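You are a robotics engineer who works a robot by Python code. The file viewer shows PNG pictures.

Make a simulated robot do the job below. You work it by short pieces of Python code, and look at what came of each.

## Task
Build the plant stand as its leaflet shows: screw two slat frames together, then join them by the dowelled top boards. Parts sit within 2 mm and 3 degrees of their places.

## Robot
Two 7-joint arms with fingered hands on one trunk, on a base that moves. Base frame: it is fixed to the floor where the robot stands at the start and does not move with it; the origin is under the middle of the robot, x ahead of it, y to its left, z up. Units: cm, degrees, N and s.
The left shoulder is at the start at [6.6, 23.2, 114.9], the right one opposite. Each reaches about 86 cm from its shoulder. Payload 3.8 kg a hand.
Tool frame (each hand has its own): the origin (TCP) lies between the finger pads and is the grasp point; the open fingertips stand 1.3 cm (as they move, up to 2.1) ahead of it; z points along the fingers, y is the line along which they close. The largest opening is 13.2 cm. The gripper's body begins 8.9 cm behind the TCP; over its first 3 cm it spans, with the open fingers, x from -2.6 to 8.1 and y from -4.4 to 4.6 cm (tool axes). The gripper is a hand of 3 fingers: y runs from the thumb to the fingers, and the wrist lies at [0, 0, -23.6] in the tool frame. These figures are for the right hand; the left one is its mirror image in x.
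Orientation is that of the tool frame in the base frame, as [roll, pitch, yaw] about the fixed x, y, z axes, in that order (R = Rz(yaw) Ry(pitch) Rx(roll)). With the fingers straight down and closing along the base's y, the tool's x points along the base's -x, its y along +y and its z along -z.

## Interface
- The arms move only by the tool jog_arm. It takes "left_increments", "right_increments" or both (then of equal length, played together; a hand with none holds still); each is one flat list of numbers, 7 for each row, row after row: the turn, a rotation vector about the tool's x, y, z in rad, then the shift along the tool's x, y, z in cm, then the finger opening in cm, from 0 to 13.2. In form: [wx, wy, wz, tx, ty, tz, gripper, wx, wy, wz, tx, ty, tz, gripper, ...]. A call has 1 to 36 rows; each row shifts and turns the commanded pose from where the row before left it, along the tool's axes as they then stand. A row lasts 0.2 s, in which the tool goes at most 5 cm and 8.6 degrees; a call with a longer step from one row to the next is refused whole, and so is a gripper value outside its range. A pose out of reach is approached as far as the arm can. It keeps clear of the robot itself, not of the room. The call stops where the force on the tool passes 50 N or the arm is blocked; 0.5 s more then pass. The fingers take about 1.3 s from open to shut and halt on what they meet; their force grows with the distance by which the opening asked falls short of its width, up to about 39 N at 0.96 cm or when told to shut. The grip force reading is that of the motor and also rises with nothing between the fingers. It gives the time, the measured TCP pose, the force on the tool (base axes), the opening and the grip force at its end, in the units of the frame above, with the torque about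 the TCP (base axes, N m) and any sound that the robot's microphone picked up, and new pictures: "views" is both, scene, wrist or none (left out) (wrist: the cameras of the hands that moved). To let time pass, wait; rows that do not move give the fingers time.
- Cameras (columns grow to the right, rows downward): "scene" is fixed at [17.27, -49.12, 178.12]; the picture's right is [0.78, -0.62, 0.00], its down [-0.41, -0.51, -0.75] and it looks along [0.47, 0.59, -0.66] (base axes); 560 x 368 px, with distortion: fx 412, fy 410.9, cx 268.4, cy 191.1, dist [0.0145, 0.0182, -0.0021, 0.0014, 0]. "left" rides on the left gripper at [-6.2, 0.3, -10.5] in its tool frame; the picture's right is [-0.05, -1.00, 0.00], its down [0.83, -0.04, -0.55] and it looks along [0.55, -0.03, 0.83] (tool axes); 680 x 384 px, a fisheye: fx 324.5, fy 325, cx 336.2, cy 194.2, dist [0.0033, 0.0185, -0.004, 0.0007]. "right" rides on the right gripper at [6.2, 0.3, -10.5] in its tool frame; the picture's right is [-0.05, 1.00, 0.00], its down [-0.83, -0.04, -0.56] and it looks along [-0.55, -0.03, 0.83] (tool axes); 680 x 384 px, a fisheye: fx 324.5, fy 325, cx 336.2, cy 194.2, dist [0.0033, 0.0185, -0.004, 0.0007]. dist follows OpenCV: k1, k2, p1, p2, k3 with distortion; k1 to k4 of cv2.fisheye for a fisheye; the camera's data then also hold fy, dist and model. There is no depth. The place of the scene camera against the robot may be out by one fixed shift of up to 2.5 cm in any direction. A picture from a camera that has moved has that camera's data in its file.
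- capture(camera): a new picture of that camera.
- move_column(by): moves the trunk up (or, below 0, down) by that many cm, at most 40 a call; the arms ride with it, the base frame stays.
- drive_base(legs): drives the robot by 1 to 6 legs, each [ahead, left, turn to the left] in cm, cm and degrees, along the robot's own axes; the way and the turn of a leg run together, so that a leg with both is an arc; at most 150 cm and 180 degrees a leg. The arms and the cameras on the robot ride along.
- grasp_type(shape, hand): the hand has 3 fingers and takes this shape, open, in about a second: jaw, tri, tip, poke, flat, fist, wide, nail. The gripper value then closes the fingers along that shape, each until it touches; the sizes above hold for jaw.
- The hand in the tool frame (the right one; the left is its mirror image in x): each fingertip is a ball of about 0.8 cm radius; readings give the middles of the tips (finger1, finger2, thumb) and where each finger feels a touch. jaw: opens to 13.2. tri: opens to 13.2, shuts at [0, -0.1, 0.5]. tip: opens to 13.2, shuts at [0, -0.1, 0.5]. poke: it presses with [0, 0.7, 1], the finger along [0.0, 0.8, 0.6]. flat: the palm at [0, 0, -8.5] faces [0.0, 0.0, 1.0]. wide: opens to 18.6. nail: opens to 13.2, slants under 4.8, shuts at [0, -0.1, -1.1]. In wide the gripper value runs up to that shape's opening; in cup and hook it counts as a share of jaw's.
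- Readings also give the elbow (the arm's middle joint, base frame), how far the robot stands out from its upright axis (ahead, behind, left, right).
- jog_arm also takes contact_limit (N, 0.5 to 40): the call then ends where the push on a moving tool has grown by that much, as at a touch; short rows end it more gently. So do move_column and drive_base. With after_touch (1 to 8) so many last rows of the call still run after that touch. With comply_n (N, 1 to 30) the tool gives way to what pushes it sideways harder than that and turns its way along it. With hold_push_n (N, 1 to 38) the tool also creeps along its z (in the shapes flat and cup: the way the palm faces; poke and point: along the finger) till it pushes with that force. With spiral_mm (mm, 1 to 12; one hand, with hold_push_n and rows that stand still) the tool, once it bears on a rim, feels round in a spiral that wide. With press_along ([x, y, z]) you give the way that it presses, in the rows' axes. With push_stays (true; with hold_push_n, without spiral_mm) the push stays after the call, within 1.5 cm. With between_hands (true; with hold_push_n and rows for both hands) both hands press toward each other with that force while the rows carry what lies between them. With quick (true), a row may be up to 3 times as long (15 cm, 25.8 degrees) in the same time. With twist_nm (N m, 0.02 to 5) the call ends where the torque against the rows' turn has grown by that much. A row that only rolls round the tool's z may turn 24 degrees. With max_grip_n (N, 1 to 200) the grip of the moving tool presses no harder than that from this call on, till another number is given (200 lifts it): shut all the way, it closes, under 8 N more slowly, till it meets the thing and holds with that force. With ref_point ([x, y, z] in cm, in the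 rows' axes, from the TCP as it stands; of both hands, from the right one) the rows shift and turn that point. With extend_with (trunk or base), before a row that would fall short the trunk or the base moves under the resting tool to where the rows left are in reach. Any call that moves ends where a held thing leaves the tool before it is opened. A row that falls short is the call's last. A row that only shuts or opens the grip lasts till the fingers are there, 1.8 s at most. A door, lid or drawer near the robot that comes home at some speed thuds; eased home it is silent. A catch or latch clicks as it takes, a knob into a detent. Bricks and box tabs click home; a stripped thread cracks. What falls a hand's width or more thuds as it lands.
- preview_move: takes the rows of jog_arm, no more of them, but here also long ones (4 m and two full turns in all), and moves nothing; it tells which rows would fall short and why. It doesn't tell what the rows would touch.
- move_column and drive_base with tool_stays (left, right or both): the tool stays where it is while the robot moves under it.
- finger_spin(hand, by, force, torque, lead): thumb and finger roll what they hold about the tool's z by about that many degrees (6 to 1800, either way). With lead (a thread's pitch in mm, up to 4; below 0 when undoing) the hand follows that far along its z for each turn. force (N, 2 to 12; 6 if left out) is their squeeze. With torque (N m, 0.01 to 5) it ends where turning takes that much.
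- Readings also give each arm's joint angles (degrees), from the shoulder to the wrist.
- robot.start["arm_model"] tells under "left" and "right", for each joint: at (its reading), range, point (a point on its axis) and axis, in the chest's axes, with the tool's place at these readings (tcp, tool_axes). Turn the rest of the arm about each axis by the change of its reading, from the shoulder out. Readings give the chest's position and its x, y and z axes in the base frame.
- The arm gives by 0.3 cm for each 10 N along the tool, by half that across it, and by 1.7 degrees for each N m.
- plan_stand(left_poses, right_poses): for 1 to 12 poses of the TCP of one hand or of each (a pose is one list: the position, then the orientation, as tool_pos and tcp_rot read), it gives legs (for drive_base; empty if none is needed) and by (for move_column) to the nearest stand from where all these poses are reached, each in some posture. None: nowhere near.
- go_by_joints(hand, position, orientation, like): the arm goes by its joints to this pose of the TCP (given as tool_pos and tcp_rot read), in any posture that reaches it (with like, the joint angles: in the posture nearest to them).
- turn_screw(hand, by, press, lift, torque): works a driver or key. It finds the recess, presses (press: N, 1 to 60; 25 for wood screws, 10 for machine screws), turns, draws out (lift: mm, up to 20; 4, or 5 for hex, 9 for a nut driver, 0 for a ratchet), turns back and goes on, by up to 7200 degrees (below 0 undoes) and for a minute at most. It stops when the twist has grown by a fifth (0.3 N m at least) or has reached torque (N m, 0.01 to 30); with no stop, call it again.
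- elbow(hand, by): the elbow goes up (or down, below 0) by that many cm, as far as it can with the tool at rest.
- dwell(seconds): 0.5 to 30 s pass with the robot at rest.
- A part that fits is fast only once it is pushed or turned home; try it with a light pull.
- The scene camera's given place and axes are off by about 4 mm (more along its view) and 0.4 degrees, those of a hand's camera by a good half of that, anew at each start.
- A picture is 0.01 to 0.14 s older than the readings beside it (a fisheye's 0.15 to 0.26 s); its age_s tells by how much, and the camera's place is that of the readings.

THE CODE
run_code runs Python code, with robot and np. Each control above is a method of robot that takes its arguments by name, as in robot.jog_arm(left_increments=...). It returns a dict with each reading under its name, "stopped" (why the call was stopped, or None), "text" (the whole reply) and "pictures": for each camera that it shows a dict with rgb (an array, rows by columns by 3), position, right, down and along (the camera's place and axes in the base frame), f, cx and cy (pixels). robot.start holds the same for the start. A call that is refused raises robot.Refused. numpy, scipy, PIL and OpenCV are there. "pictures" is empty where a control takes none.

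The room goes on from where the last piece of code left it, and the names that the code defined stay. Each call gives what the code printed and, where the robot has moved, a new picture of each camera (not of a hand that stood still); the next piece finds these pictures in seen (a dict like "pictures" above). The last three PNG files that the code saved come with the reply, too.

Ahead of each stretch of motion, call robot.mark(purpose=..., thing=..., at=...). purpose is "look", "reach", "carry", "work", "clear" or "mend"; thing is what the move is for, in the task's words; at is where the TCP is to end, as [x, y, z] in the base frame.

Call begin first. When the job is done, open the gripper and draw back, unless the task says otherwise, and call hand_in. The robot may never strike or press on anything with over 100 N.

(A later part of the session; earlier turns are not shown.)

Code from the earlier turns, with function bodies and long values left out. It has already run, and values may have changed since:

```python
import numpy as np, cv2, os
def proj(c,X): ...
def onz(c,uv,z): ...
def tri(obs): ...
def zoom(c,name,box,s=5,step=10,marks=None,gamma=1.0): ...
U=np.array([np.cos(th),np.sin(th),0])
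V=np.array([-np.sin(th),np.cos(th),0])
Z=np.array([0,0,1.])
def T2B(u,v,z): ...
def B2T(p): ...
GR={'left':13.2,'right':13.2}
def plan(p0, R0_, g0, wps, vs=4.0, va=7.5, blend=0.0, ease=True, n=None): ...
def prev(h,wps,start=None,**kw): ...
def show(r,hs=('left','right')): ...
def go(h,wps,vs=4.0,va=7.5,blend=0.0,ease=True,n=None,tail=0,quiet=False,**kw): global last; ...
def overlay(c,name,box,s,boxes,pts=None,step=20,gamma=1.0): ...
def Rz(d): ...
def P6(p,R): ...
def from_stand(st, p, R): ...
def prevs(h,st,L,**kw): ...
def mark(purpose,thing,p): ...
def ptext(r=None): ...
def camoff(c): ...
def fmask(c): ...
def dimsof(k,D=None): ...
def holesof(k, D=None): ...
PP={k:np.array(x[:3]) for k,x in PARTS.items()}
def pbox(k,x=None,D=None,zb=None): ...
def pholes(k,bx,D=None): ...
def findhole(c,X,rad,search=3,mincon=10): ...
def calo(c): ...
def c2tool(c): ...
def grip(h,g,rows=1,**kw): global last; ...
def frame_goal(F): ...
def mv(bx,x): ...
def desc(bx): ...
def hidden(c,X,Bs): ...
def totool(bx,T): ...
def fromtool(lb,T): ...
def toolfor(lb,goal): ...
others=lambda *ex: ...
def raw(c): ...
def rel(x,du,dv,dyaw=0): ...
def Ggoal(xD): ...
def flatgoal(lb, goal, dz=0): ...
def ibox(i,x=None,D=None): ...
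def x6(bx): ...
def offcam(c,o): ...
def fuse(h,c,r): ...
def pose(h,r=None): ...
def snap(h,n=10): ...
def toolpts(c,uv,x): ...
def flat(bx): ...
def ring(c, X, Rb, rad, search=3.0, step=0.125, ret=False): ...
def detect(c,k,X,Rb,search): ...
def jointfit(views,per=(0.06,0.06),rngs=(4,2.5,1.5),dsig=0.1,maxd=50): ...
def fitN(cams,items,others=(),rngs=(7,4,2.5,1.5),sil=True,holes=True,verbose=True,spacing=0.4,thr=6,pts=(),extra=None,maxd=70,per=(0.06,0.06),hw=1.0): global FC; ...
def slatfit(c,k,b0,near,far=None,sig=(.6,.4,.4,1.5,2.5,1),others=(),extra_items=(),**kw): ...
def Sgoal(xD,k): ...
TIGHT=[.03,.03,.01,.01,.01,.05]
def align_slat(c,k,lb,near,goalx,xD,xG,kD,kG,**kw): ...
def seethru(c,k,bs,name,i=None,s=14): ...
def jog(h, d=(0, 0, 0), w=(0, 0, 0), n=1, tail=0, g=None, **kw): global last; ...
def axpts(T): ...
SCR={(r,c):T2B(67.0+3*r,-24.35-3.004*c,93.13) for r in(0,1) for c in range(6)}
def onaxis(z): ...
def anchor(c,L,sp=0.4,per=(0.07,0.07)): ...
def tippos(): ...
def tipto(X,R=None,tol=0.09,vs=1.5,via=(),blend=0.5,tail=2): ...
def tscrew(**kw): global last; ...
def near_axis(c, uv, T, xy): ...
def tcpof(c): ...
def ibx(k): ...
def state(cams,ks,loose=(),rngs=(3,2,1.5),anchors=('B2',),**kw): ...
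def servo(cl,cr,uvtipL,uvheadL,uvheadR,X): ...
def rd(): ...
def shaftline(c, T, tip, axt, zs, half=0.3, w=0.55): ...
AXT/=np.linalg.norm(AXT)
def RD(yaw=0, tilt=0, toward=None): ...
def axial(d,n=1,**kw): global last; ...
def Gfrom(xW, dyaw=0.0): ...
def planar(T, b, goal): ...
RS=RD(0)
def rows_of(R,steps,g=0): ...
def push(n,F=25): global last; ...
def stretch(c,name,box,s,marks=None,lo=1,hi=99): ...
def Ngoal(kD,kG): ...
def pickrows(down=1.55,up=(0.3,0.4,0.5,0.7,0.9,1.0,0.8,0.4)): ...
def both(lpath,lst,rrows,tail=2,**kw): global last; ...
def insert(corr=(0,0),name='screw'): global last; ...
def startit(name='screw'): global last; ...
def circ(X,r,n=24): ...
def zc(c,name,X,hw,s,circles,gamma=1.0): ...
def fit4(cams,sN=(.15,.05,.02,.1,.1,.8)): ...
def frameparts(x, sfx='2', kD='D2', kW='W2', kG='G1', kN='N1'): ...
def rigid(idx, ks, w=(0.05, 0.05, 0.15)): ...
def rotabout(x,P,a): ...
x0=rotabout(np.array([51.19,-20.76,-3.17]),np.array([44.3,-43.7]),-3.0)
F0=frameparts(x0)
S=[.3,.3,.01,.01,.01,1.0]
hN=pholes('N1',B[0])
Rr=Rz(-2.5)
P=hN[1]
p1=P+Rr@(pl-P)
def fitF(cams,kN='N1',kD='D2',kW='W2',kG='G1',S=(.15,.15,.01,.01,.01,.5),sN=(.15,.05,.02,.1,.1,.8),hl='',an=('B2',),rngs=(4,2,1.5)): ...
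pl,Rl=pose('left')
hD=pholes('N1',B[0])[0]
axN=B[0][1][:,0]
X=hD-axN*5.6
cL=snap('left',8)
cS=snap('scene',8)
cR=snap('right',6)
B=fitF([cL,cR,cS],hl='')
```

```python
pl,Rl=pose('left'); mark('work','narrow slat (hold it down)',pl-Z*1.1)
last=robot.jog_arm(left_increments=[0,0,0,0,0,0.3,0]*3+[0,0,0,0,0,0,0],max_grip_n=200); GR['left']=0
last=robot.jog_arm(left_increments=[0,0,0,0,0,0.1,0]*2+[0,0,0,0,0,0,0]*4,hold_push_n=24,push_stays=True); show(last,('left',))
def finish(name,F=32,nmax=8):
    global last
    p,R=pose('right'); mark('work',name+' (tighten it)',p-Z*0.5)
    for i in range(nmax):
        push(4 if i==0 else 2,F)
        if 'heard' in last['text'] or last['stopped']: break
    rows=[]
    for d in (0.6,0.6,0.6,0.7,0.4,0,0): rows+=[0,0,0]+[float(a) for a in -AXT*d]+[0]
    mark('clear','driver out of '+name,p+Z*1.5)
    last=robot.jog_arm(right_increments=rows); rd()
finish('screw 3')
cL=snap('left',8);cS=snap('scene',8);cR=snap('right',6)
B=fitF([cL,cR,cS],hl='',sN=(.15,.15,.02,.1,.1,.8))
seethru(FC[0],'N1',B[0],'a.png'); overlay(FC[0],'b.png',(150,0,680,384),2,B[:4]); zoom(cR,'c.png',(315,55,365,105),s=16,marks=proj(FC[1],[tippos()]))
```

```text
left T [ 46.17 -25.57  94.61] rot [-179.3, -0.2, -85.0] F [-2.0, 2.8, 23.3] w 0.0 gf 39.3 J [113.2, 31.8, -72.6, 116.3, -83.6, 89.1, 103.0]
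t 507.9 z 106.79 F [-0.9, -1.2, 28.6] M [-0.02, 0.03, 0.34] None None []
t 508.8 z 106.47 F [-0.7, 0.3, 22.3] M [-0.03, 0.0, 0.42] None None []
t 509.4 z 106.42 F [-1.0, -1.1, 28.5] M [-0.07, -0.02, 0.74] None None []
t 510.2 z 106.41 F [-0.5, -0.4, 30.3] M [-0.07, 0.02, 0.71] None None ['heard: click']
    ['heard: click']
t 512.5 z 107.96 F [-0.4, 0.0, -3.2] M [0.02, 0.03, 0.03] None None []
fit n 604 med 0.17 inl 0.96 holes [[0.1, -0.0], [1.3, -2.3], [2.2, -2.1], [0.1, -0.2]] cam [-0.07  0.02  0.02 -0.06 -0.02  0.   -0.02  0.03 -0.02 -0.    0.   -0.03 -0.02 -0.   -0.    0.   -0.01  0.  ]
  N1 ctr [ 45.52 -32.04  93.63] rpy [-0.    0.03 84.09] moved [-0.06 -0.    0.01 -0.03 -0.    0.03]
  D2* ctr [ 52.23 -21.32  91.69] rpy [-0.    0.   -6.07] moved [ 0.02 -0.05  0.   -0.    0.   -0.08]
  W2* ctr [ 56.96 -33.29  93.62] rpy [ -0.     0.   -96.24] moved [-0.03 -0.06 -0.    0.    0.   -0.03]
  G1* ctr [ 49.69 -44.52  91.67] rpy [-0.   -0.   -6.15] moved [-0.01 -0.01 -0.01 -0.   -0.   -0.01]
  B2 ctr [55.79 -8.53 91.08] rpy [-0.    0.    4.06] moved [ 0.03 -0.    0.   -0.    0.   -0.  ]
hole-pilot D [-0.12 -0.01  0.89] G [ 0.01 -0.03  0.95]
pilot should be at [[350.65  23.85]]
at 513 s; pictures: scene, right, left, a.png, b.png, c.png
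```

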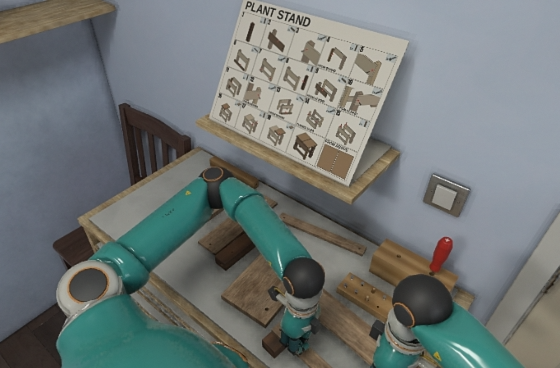

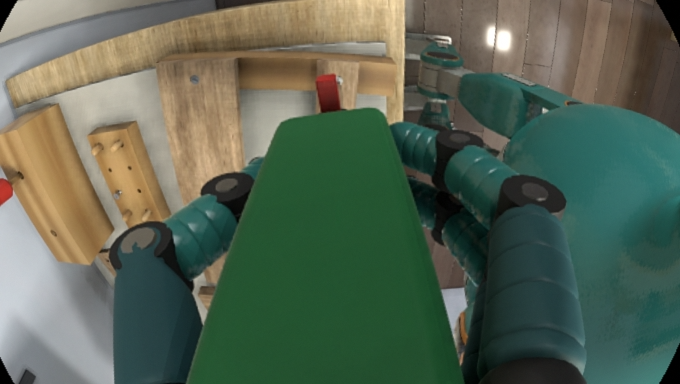

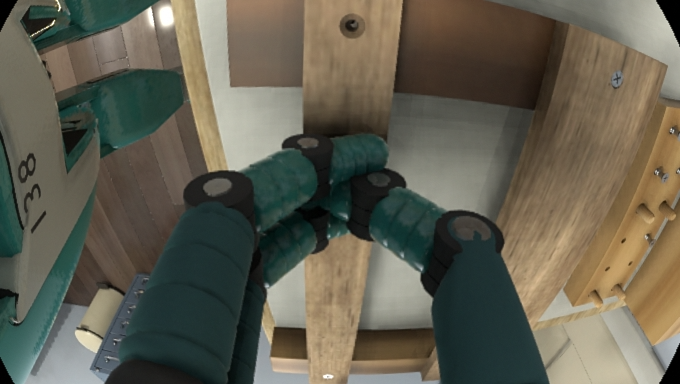

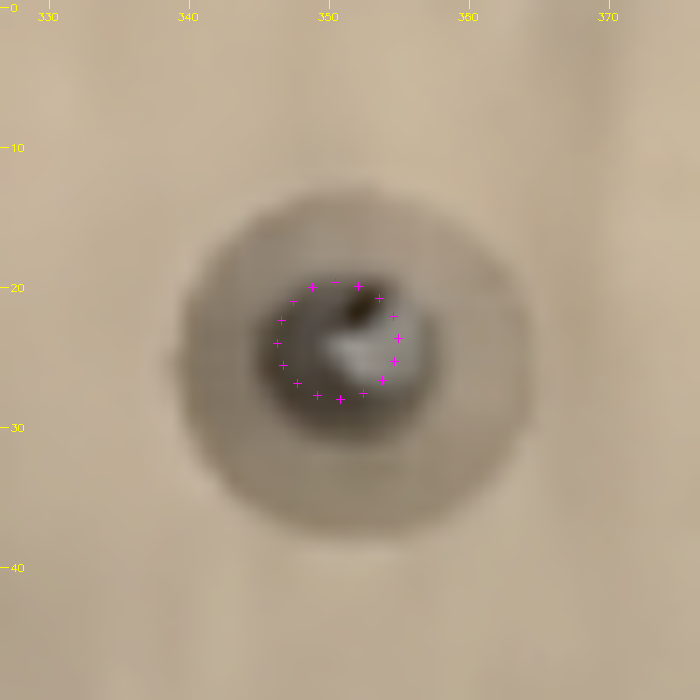

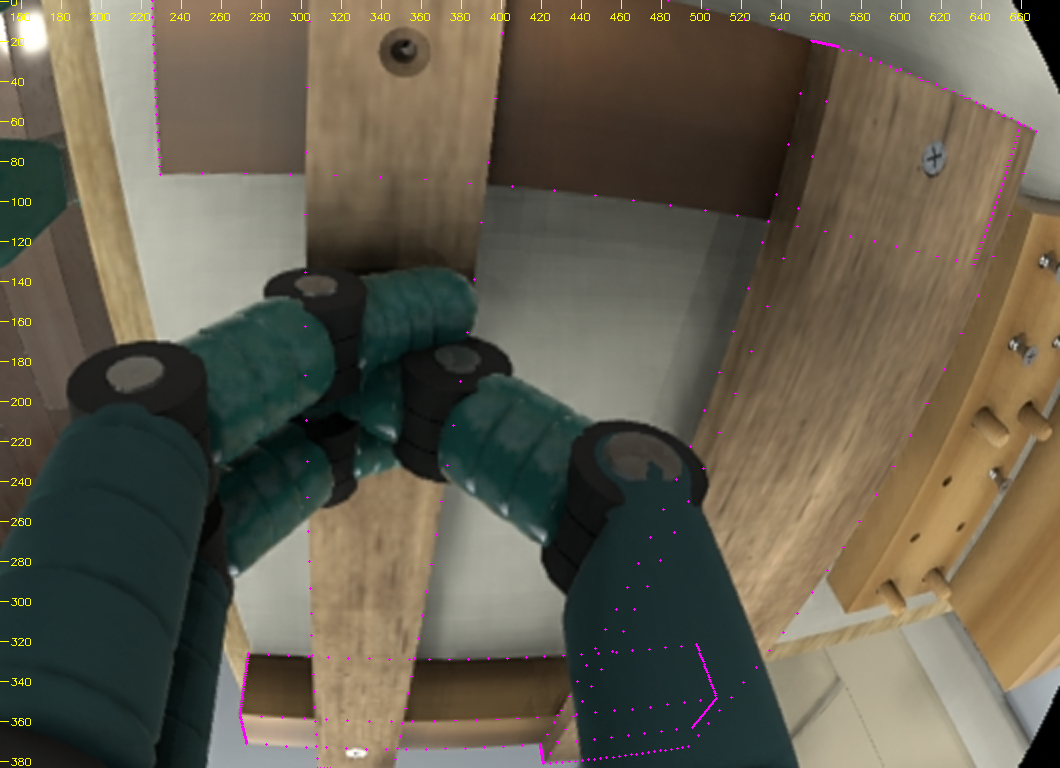

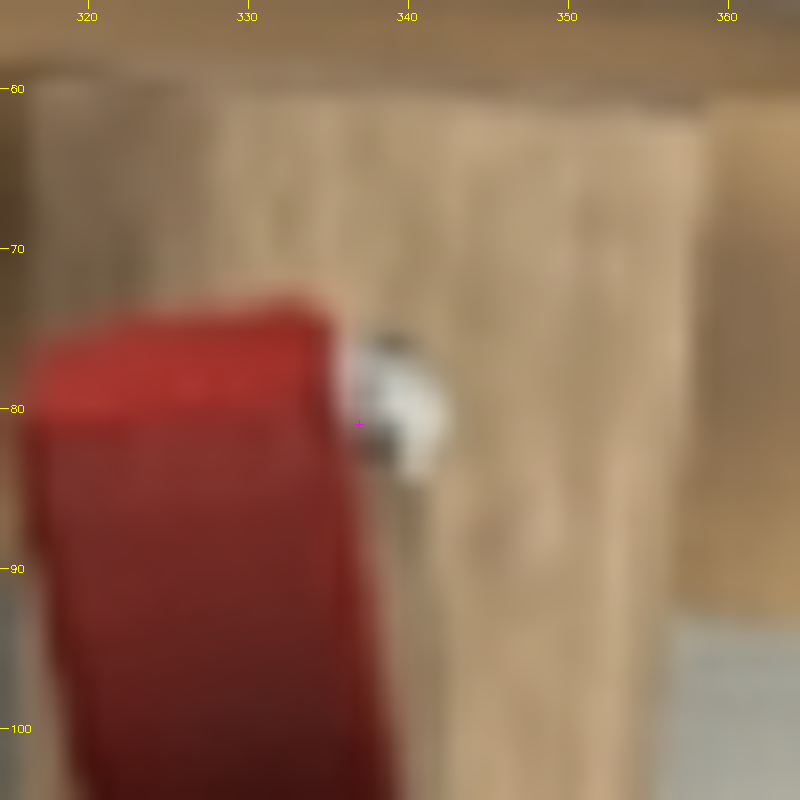

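```python
TIP=np.array([0.47,-0.03,12.7]); STIP=TIP+AXT*2.25
s1=onz(FC[0],(616.7,79.0),94.05)[0]; print(B2T(s1),B2T(pholes('W2',B[2])))
X=s1+Z*0.55
Wr=[(tippos()+Z*1.2+U*1.5-RS@TIP,RS,None),(T2B(57,-42,97)-RS@TIP,RS,None),(T2B(60,-29,96.5)-RS@TIP,RS,None),(X+Z*0.7-RS@TIP,RS,None),(X-RS@TIP,RS,None)]
t=prev('right',Wr+[(X-Z*1.2-RS@TIP,RS,None)],vs=3.5,blend=1); print(t)
if t.startswith('every row'):
    mark('reach','screw 1',X-RS@TIP)
    go('right',Wr,vs=3.5,blend=0.9,tail=2)
    cL=snap('left',8);cR=snap('right',8)
    cs=[(circ(s1,0.39),(255,0,255)),(np.array([tippos()]),(0,255,0))]
    zc(cL,'a.png',s1+Z*0.5,25,16,cs); zc(cR,'b.png',s1,18,22,cs)
```

```text
[ 58.24 -21.54  94.05] [[ 55.68 -45.02  94.06]
 [ 58.24 -21.56  94.06]]
every row is in reach
right fingertips at the last pose, as now bent (base frame): [[59.2, -11.6, 105.7], [58.5, -9.3, 105.9], [64.0, -9.4, 106.1]]
right T [ 58.18 -21.6  107.21] rot [-179.6, 1.9, -78.8] F [0.0, -0.4, -3.7] w 3.91 gf 39.0 J [123.0, 43.6, -70.2, 94.4, -70.6, 96.5, 80.2]
  err [ 0.03 -0.01 -0.06] 0.15 t 515.7
at 516 s; pictures: scene, right, a.png, b.png
```

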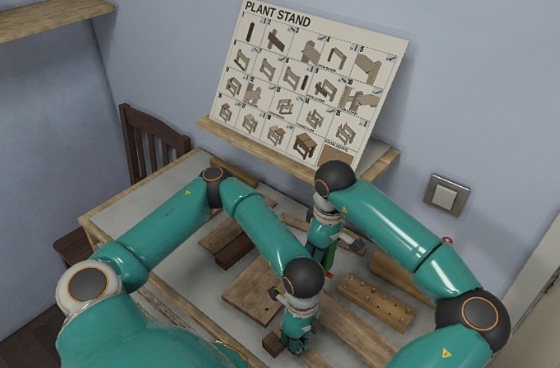

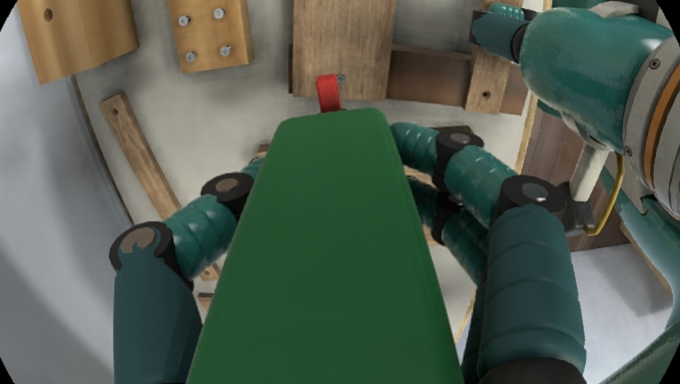

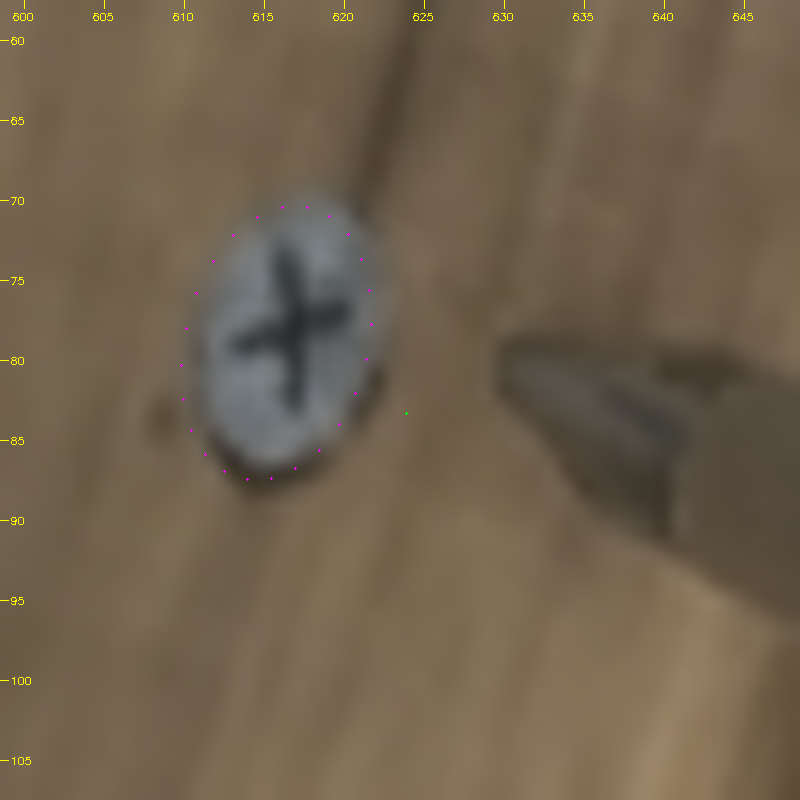

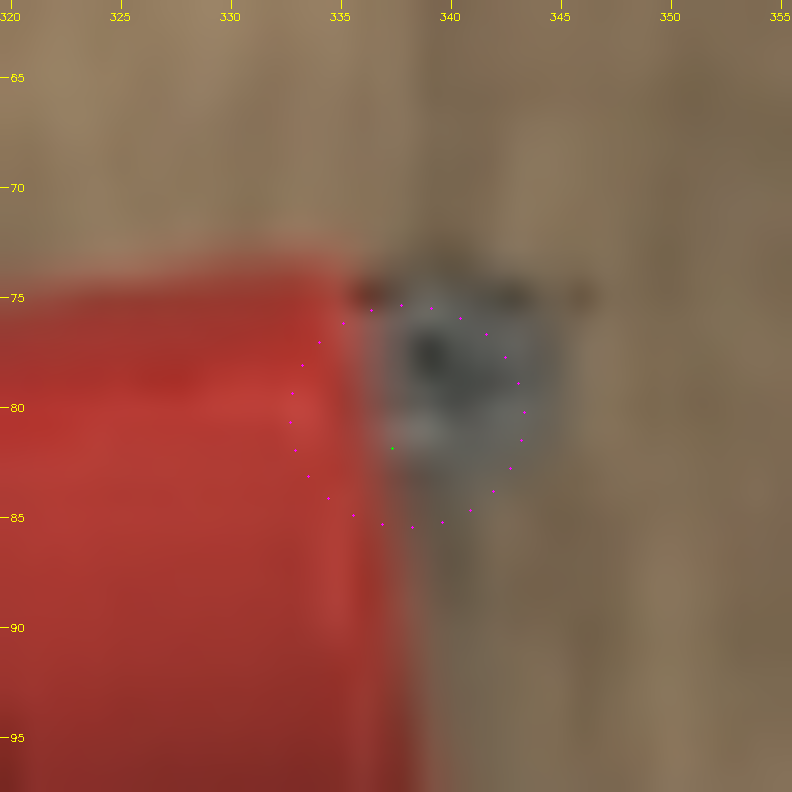

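```python
Xs,e1=tri([(cL,(616.8,78)),(cR,(339.3,78.8))]); Xt,e2=tri([(cL,(630,80.7)),(cR,(338,82.5))]); d=B2T(Xs-Xt); print(B2T(Xs),e1,B2T(Xt),e2,d)
Tn=c2tool(cR); print('TIP',(Xt-Tn[0])@Tn[1])
def setbit(d,name):
    global last
    p,R=pose('right'); mark('work',name+' (set the bit)',p+T2B(d[0],d[1],-1))
    last=robot.jog_arm(right_increments=rows_of(R,[(d[0]*.6,d[1]*.6,-0.2),(d[0]*.4,d[1]*.4,-0.2)]+[(0,0,-0.2)]*2+[(0,0,0)]*4),hold_push_n=12,press_along=[float(a) for a in AXT]); rd()
if np.hypot(d[0],d[1])<0.45:
    setbit(d,'screw 1')
    cL2=snap('left',3); zc(cL2,'a.png',s1+Z*0.5,25,16,cs[:1]); print(B2T(tippos()))
```

```text
[ 58.18 -21.57  94.09] [0.11, 0.11] [ 58.28 -21.47  94.79] [0.12, 0.12] [-0.1 -0.1 -0.7]
TIP [ 0.36 -0.03 12.46]
t 517.8 z 106.52 F [-0.9, -1.4, 8.9] M [-0.11, 0.03, 0.24] None None []
[ 58.25 -21.61  93.77]
at 519 s; pictures: scene, right, a.png
```

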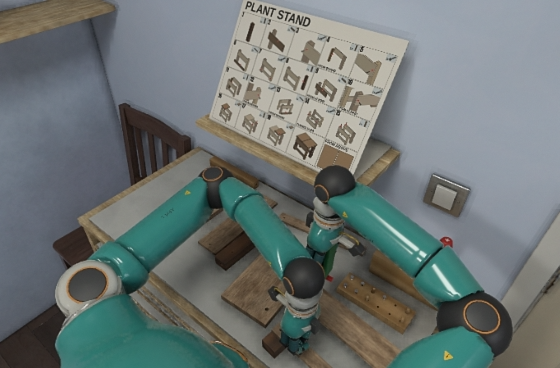

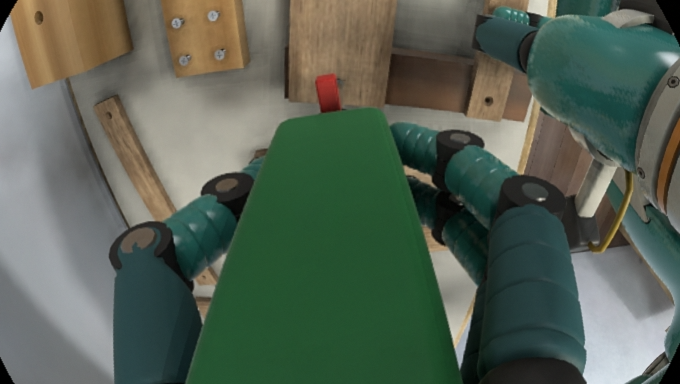

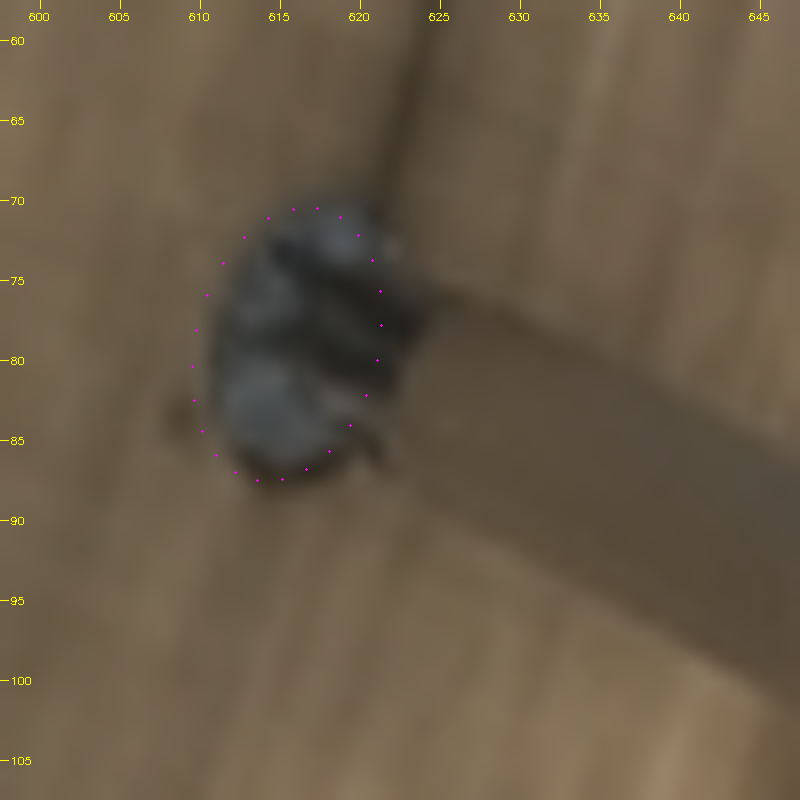

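```python
finish('screw 1',nmax=4)
cL=snap('left',6); cR=snap('right',6); zc(cL,'a.png',s1+Z*0.5,25,16,[]); zc(cR,'b.png',s1,18,22,[(np.array([tippos()]),(0,255,0))])
```

```text
t 521.3 z 106.36 F [-0.5, -2.8, 30.6] M [-0.22, 0.12, 0.72] None None ['heard: click']
    ['heard: click']
t 522.8 z 107.93 F [0.8, -0.7, -3.6] M [0.03, 0.0, 0.02] None None []
at 523 s; pictures: scene, right, a.png, b.png
```

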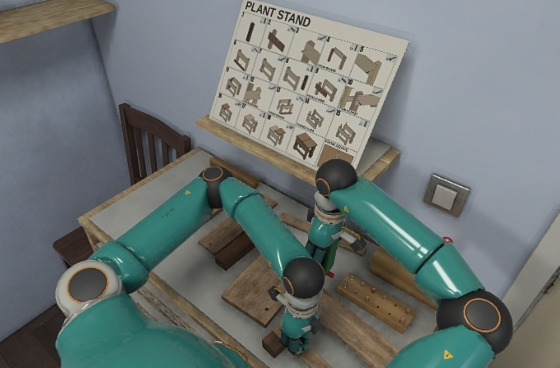

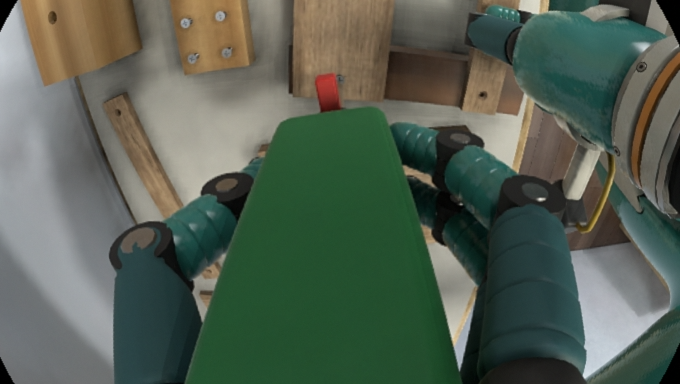

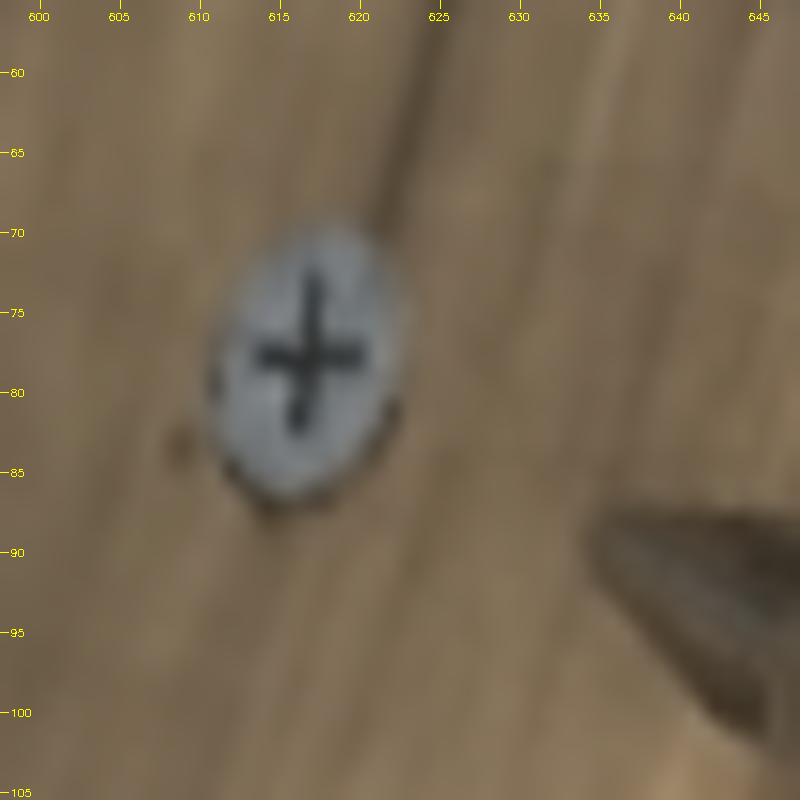

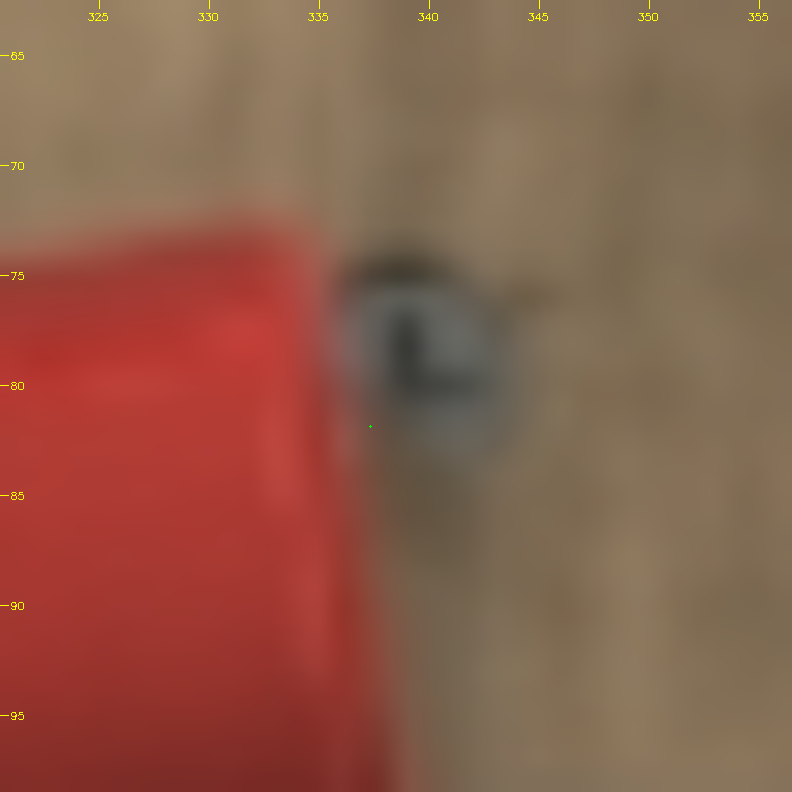

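```python
TIP=np.array([0.47,0.02,12.65]); STIP=TIP+AXT*2.25
S_=SCR[(1,3)]; X=S_+Z*0.65
Wr=[(tippos()+Z*0.8+T2B(1.5,-3,0)-RS@TIP,RS,None),(X+Z*1.6+T2B(-2,0.5,0)-RS@TIP,RS,None),(X-RS@TIP,RS,None)]
mark('reach','screw 4 in the block',X-RS@TIP)
go('right',Wr,vs=3,blend=0.8,tail=2)
cL=snap('left',6);cR=snap('right',8)
cs=[(circ(S_,0.39),(255,0,255)),(np.array([tippos()]),(0,255,0))]
zc(cL,'a.png',S_+Z*0.5,20,20,cs); zc(cR,'b.png',S_,18,22,cs)
```

```text
right T [ 69.98 -33.3  106.36] rot [-179.6, 2.0, -78.8] F [0.1, 0.0, -2.3] w 3.93 gf 39.1 J [117.0, 50.9, -71.2, 76.0, -76.8, 100.0, 53.0]
  err [-0.09  0.11 -0.07] 0.08 t 525.6
at 526 s; pictures: scene, right, a.png, b.png
```

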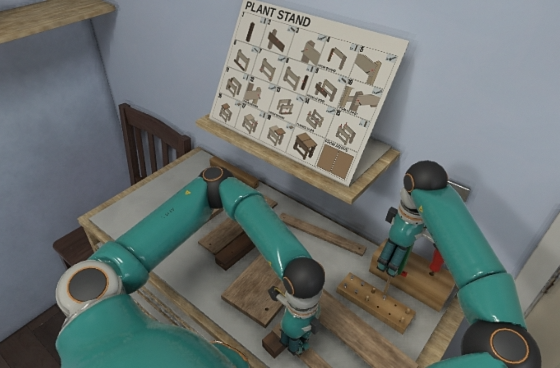

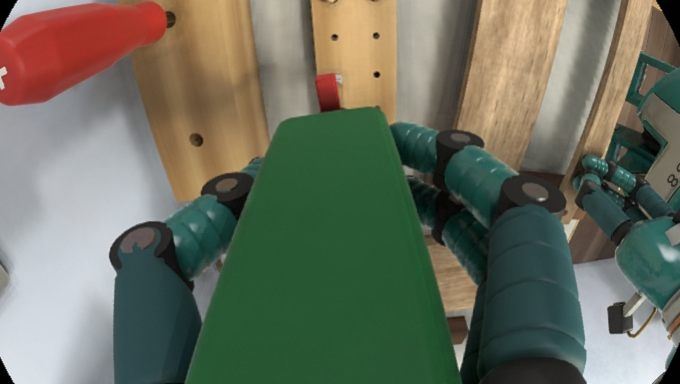

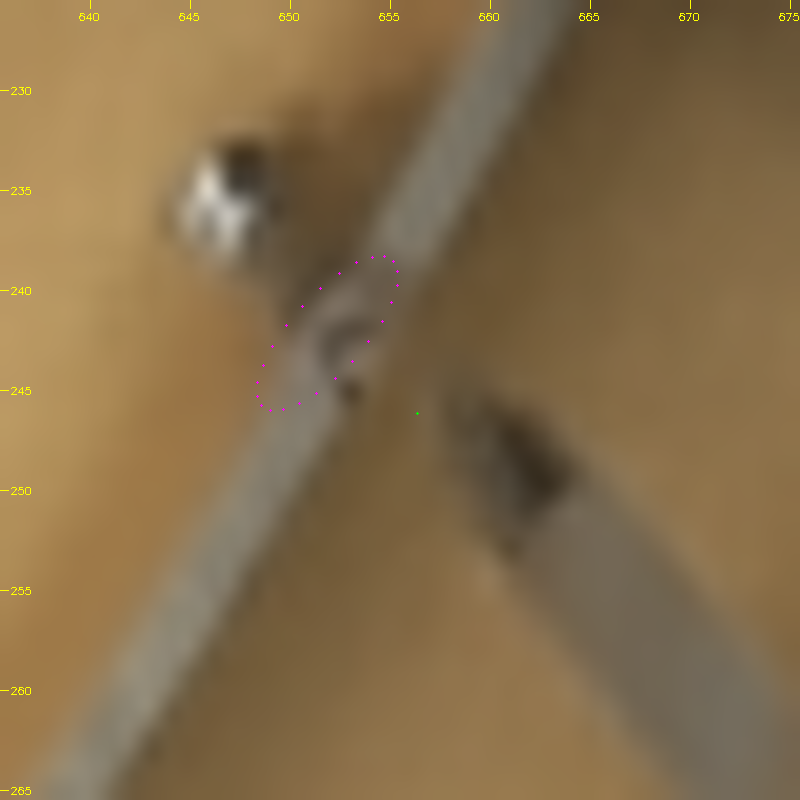

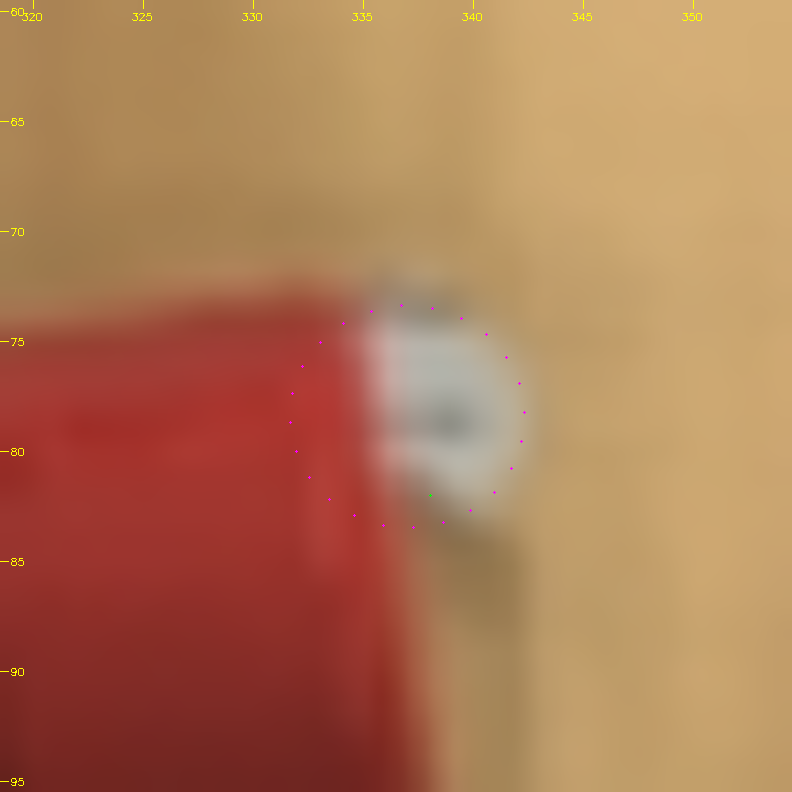

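```python
def pick(d,name,F=10):
    global last
    p,R=pose('right'); mark('work',name+' (take it on the bit)',p+T2B(d[0],d[1],-1))
    last=robot.jog_arm(right_increments=rows_of(R,[(d[0]*.6,d[1]*.6,-0.25),(d[0]*.4,d[1]*.4,-0.25)]+[(0,0,-0.2)]*2+[(0,0,0)]*3),hold_push_n=F,press_along=[float(a) for a in AXT]); rd()
    print('tip z',tippos()[2].round(2))
pick((0.03,-0.13),'screw 4')
hD=pholes('N1',ibx('N1'))[0]; pil=pholes('D2',ibx('D2'))[1]
pl,Rl=pose('left'); XL=T2B(58.0,-22.6,95.4)
Wl=[(pl+Z*2.6,Rl,0),(XL+Z*1.6,Rl,0),(XL+Z*0.7,Rl,0)]
tp=tippos()
Wr=[(tp+Z*3.6-RS@TIP,RS,None),(T2B(64,-36.5,97.2)-RS@STIP,RS,None),(T2B(50,-37,97)-RS@STIP,RS,None)]
print(prev('left',Wl,vs=2,blend=0.6))
rows=[]
for d in (0.3,0.4,0.5,0.7,0.9,1.0,1.0): rows+=[0,0,0]+[float(a) for a in -AXT*d]+[0]
mark('carry','screw 4; left hand to hold the frame',XL)
st=(pl,Rl); both(plan(*st,0,Wl,2.2,7.5,0.6),st,rows,tail=0)
cR=snap('right',3); zoom(cR,'b.png',(315,55,365,105),s=12)
```

```text
t 527.3 z 105.82 F [1.4, -0.1, 6.0] M [0.1, -0.17, 0.01] None None []
tip z 93.11
every row is in reach
left fingertips at the last pose, as now bent (base frame): [[62.0, -9.7, 95.0], [62.2, -12.0, 95.0], [60.6, -11.0, 95.2]]
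left T [ 58.14 -22.51  95.11] rot [180.0, 0.0, -85.0] F [0.8, 0.4, 0.4] w 0.0 gf 39.2 J [110.1, 37.2, -72.7, 98.4, -84.3, 91.2, 79.1]
right T [ 69.86 -33.25 110.04] rot [-179.8, 2.0, -79.0] F [0.1, -0.4, -3.3] w 3.93 gf 38.9 J [120.5, 50.0, -70.1, 71.7, -75.4, 104.2, 51.4]
at 531 s; pictures: scene, right, left, b.png
```

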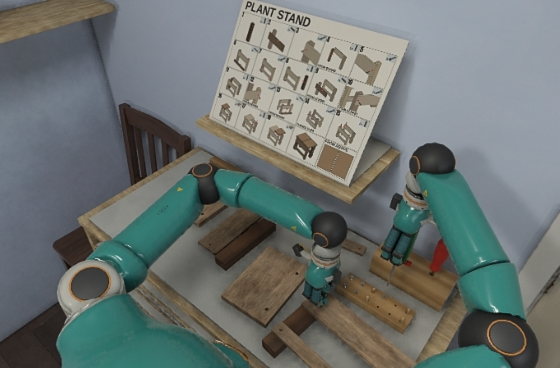

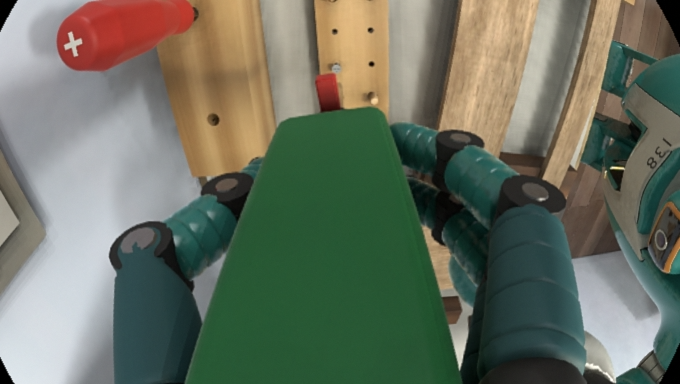

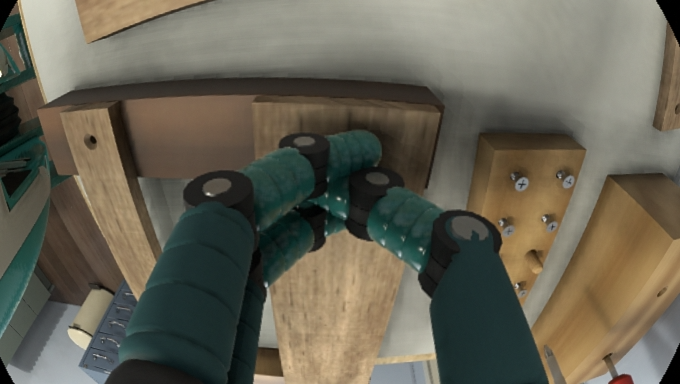

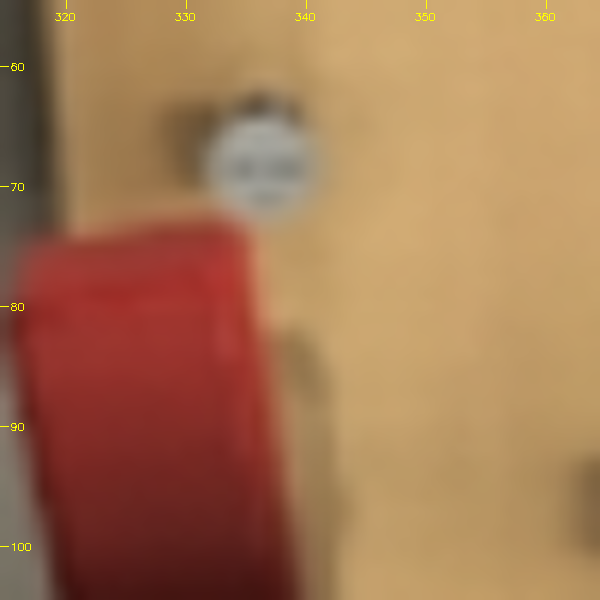

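```python
cL=snap('left',6);cR=snap('right',8)
zoom(cL,'a.png',(530,330,580,380),s=16,marks=proj(cL,tippos())); zoom(cR,'b.png',(325,58,355,98),s=20,marks=proj(cR,[tippos(),S_]))
print(B2T(onz(cR,(336.5,68.5),93.13)),B2T(tippos()))
```

```text
[[ 69.98 -33.27  93.13]] [ 69.84 -33.27  97.37]
at 536 s; pictures: a.png, b.png
```

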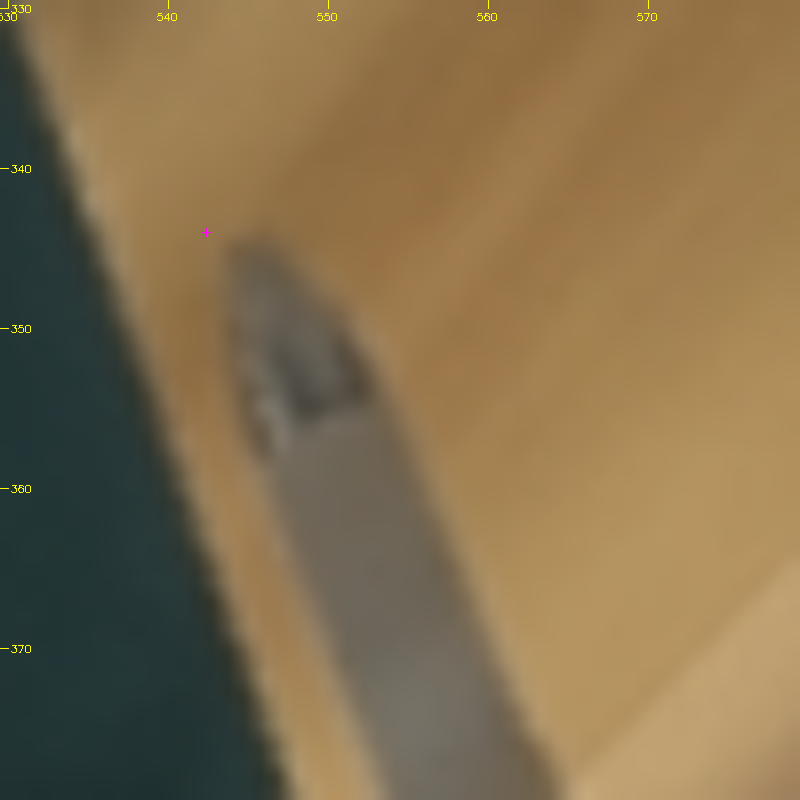

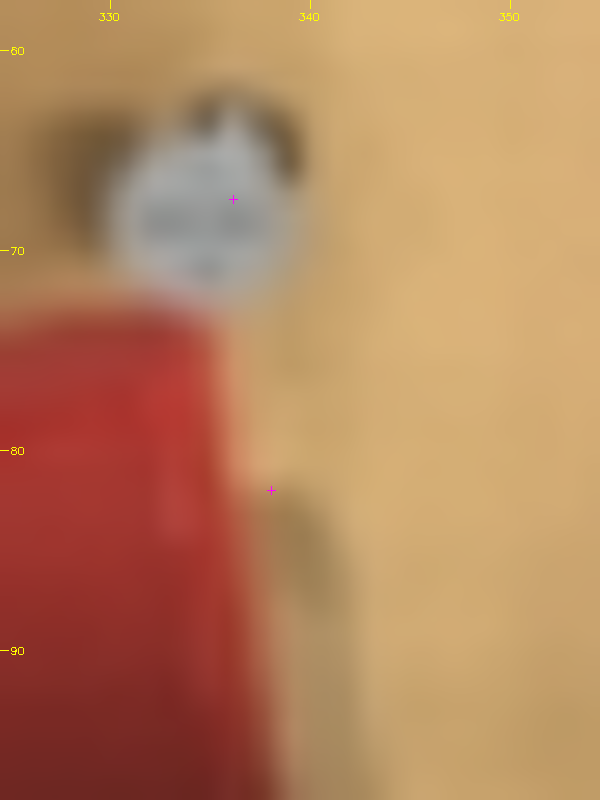

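```python
TIP=np.array([0.40,-0.02,12.62]); STIP=TIP+AXT*2.25
Sx=onz(cR,(334.8,68.5),93.13)[0]; print(B2T(Sx))
mark('mend','screw 4 (take it on the bit)',Sx-RS@TIP)
go('right',[(Sx+Z*0.45-RS@TIP,RS,None)],vs=1.5,tail=2)
cR=snap('right',6); cs=[(circ(Sx,0.39),(255,0,255)),(np.array([tippos()]),(0,255,0))]; zc(cR,'b.png',Sx,18,22,cs); print(B2T(Sx-tippos()))
```

```text
[ 70.12 -33.28  93.13]
right T [ 70.15 -33.4  106.37] rot [-179.9, 2.0, -79.0] F [-0.1, -0.7, -3.8] w 3.93 gf 38.7 J [116.7, 50.6, -70.8, 75.0, -77.0, 100.5, 52.3]
  err [ 0.11 -0.05  0.17] 0.26 t 538.5
[-0.06  0.05 -0.62]
at 540 s; pictures: scene, right, b.png
```

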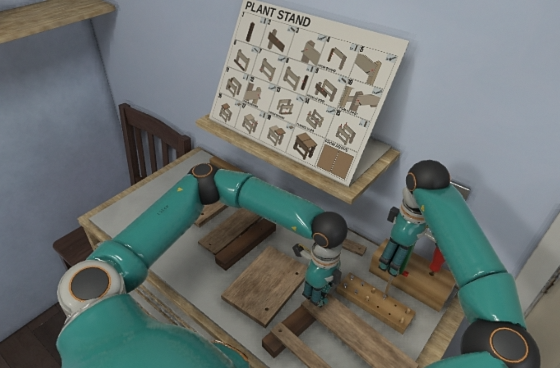

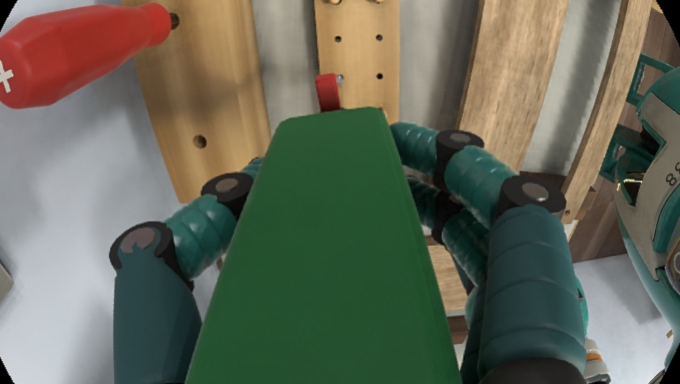

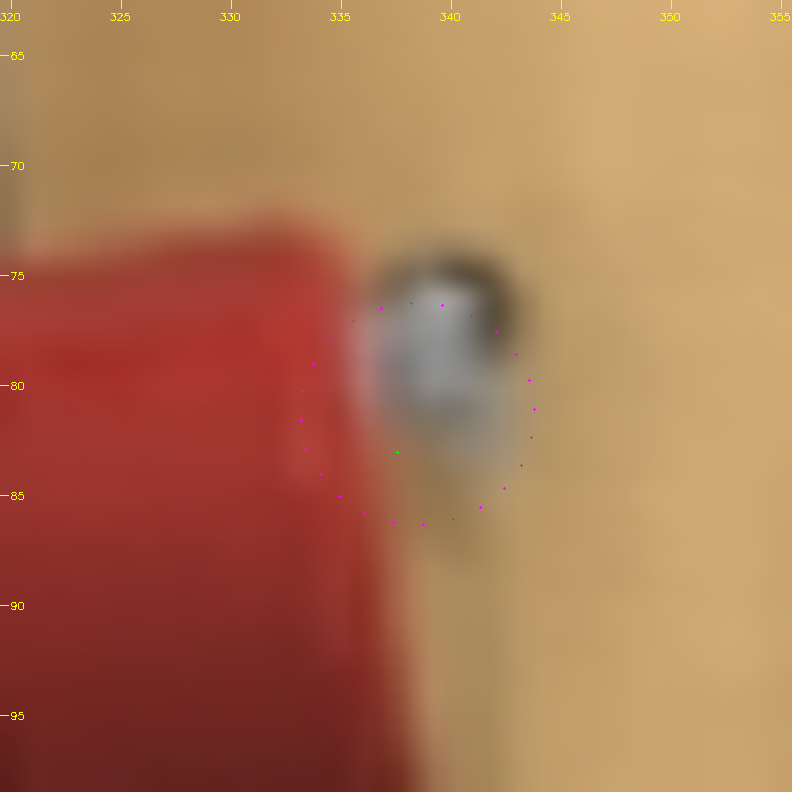

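```python
def pick(d,name,F=12):
    global last
    p,R=pose('right'); mark('work',name+' (take it on the bit)',p+T2B(d[0],d[1],-1))
    last=robot.jog_arm(right_increments=rows_of(R,[(d[0]*.6,d[1]*.6,-0.25),(d[0]*.4,d[1]*.4,-0.25)]+[(0,0,-0.2)]*2+[(0,0,0)]*3),hold_push_n=F,press_along=[float(a) for a in AXT]); rd()
    for i in range(4):
        z=tippos()[2]; print('tip z',z.round(2))
        if z<92.95: return True
        push(2,F+1)
    return tippos()[2]<92.95
ok=pick((-0.05,0.0),'screw 4')
if ok:
    rows=[]
    for d in (0.3,0.4,0.5,0.7,0.9,1.0,1.0,0,0): rows+=[0,0,0]+[float(a) for a in -AXT*d]+[0]
    mark('carry','screw 4',pose('right')[0]+Z*4.5)
    last=robot.jog_arm(right_increments=rows); rd()
else: push(2,3)
cL=snap('left',4);cR=snap('right',4); zoom(cR,'b.png',(315,55,365,105),s=12); zoom(cL,'a.png',(490,270,590,384),s=7,marks=proj(cL,[tippos(),tippos()-Z*2.25]))
```

```text
t 543.9 z 105.63 F [-0.3, -0.1, 7.7] M [0.06, -0.02, 0.03] None None []
tip z 92.9
t 546.0 z 109.8 F [-0.6, 0.4, -3.6] M [0.03, -0.02, -0.01] None None []
at 548 s; pictures: scene, right, b.png, a.png
```

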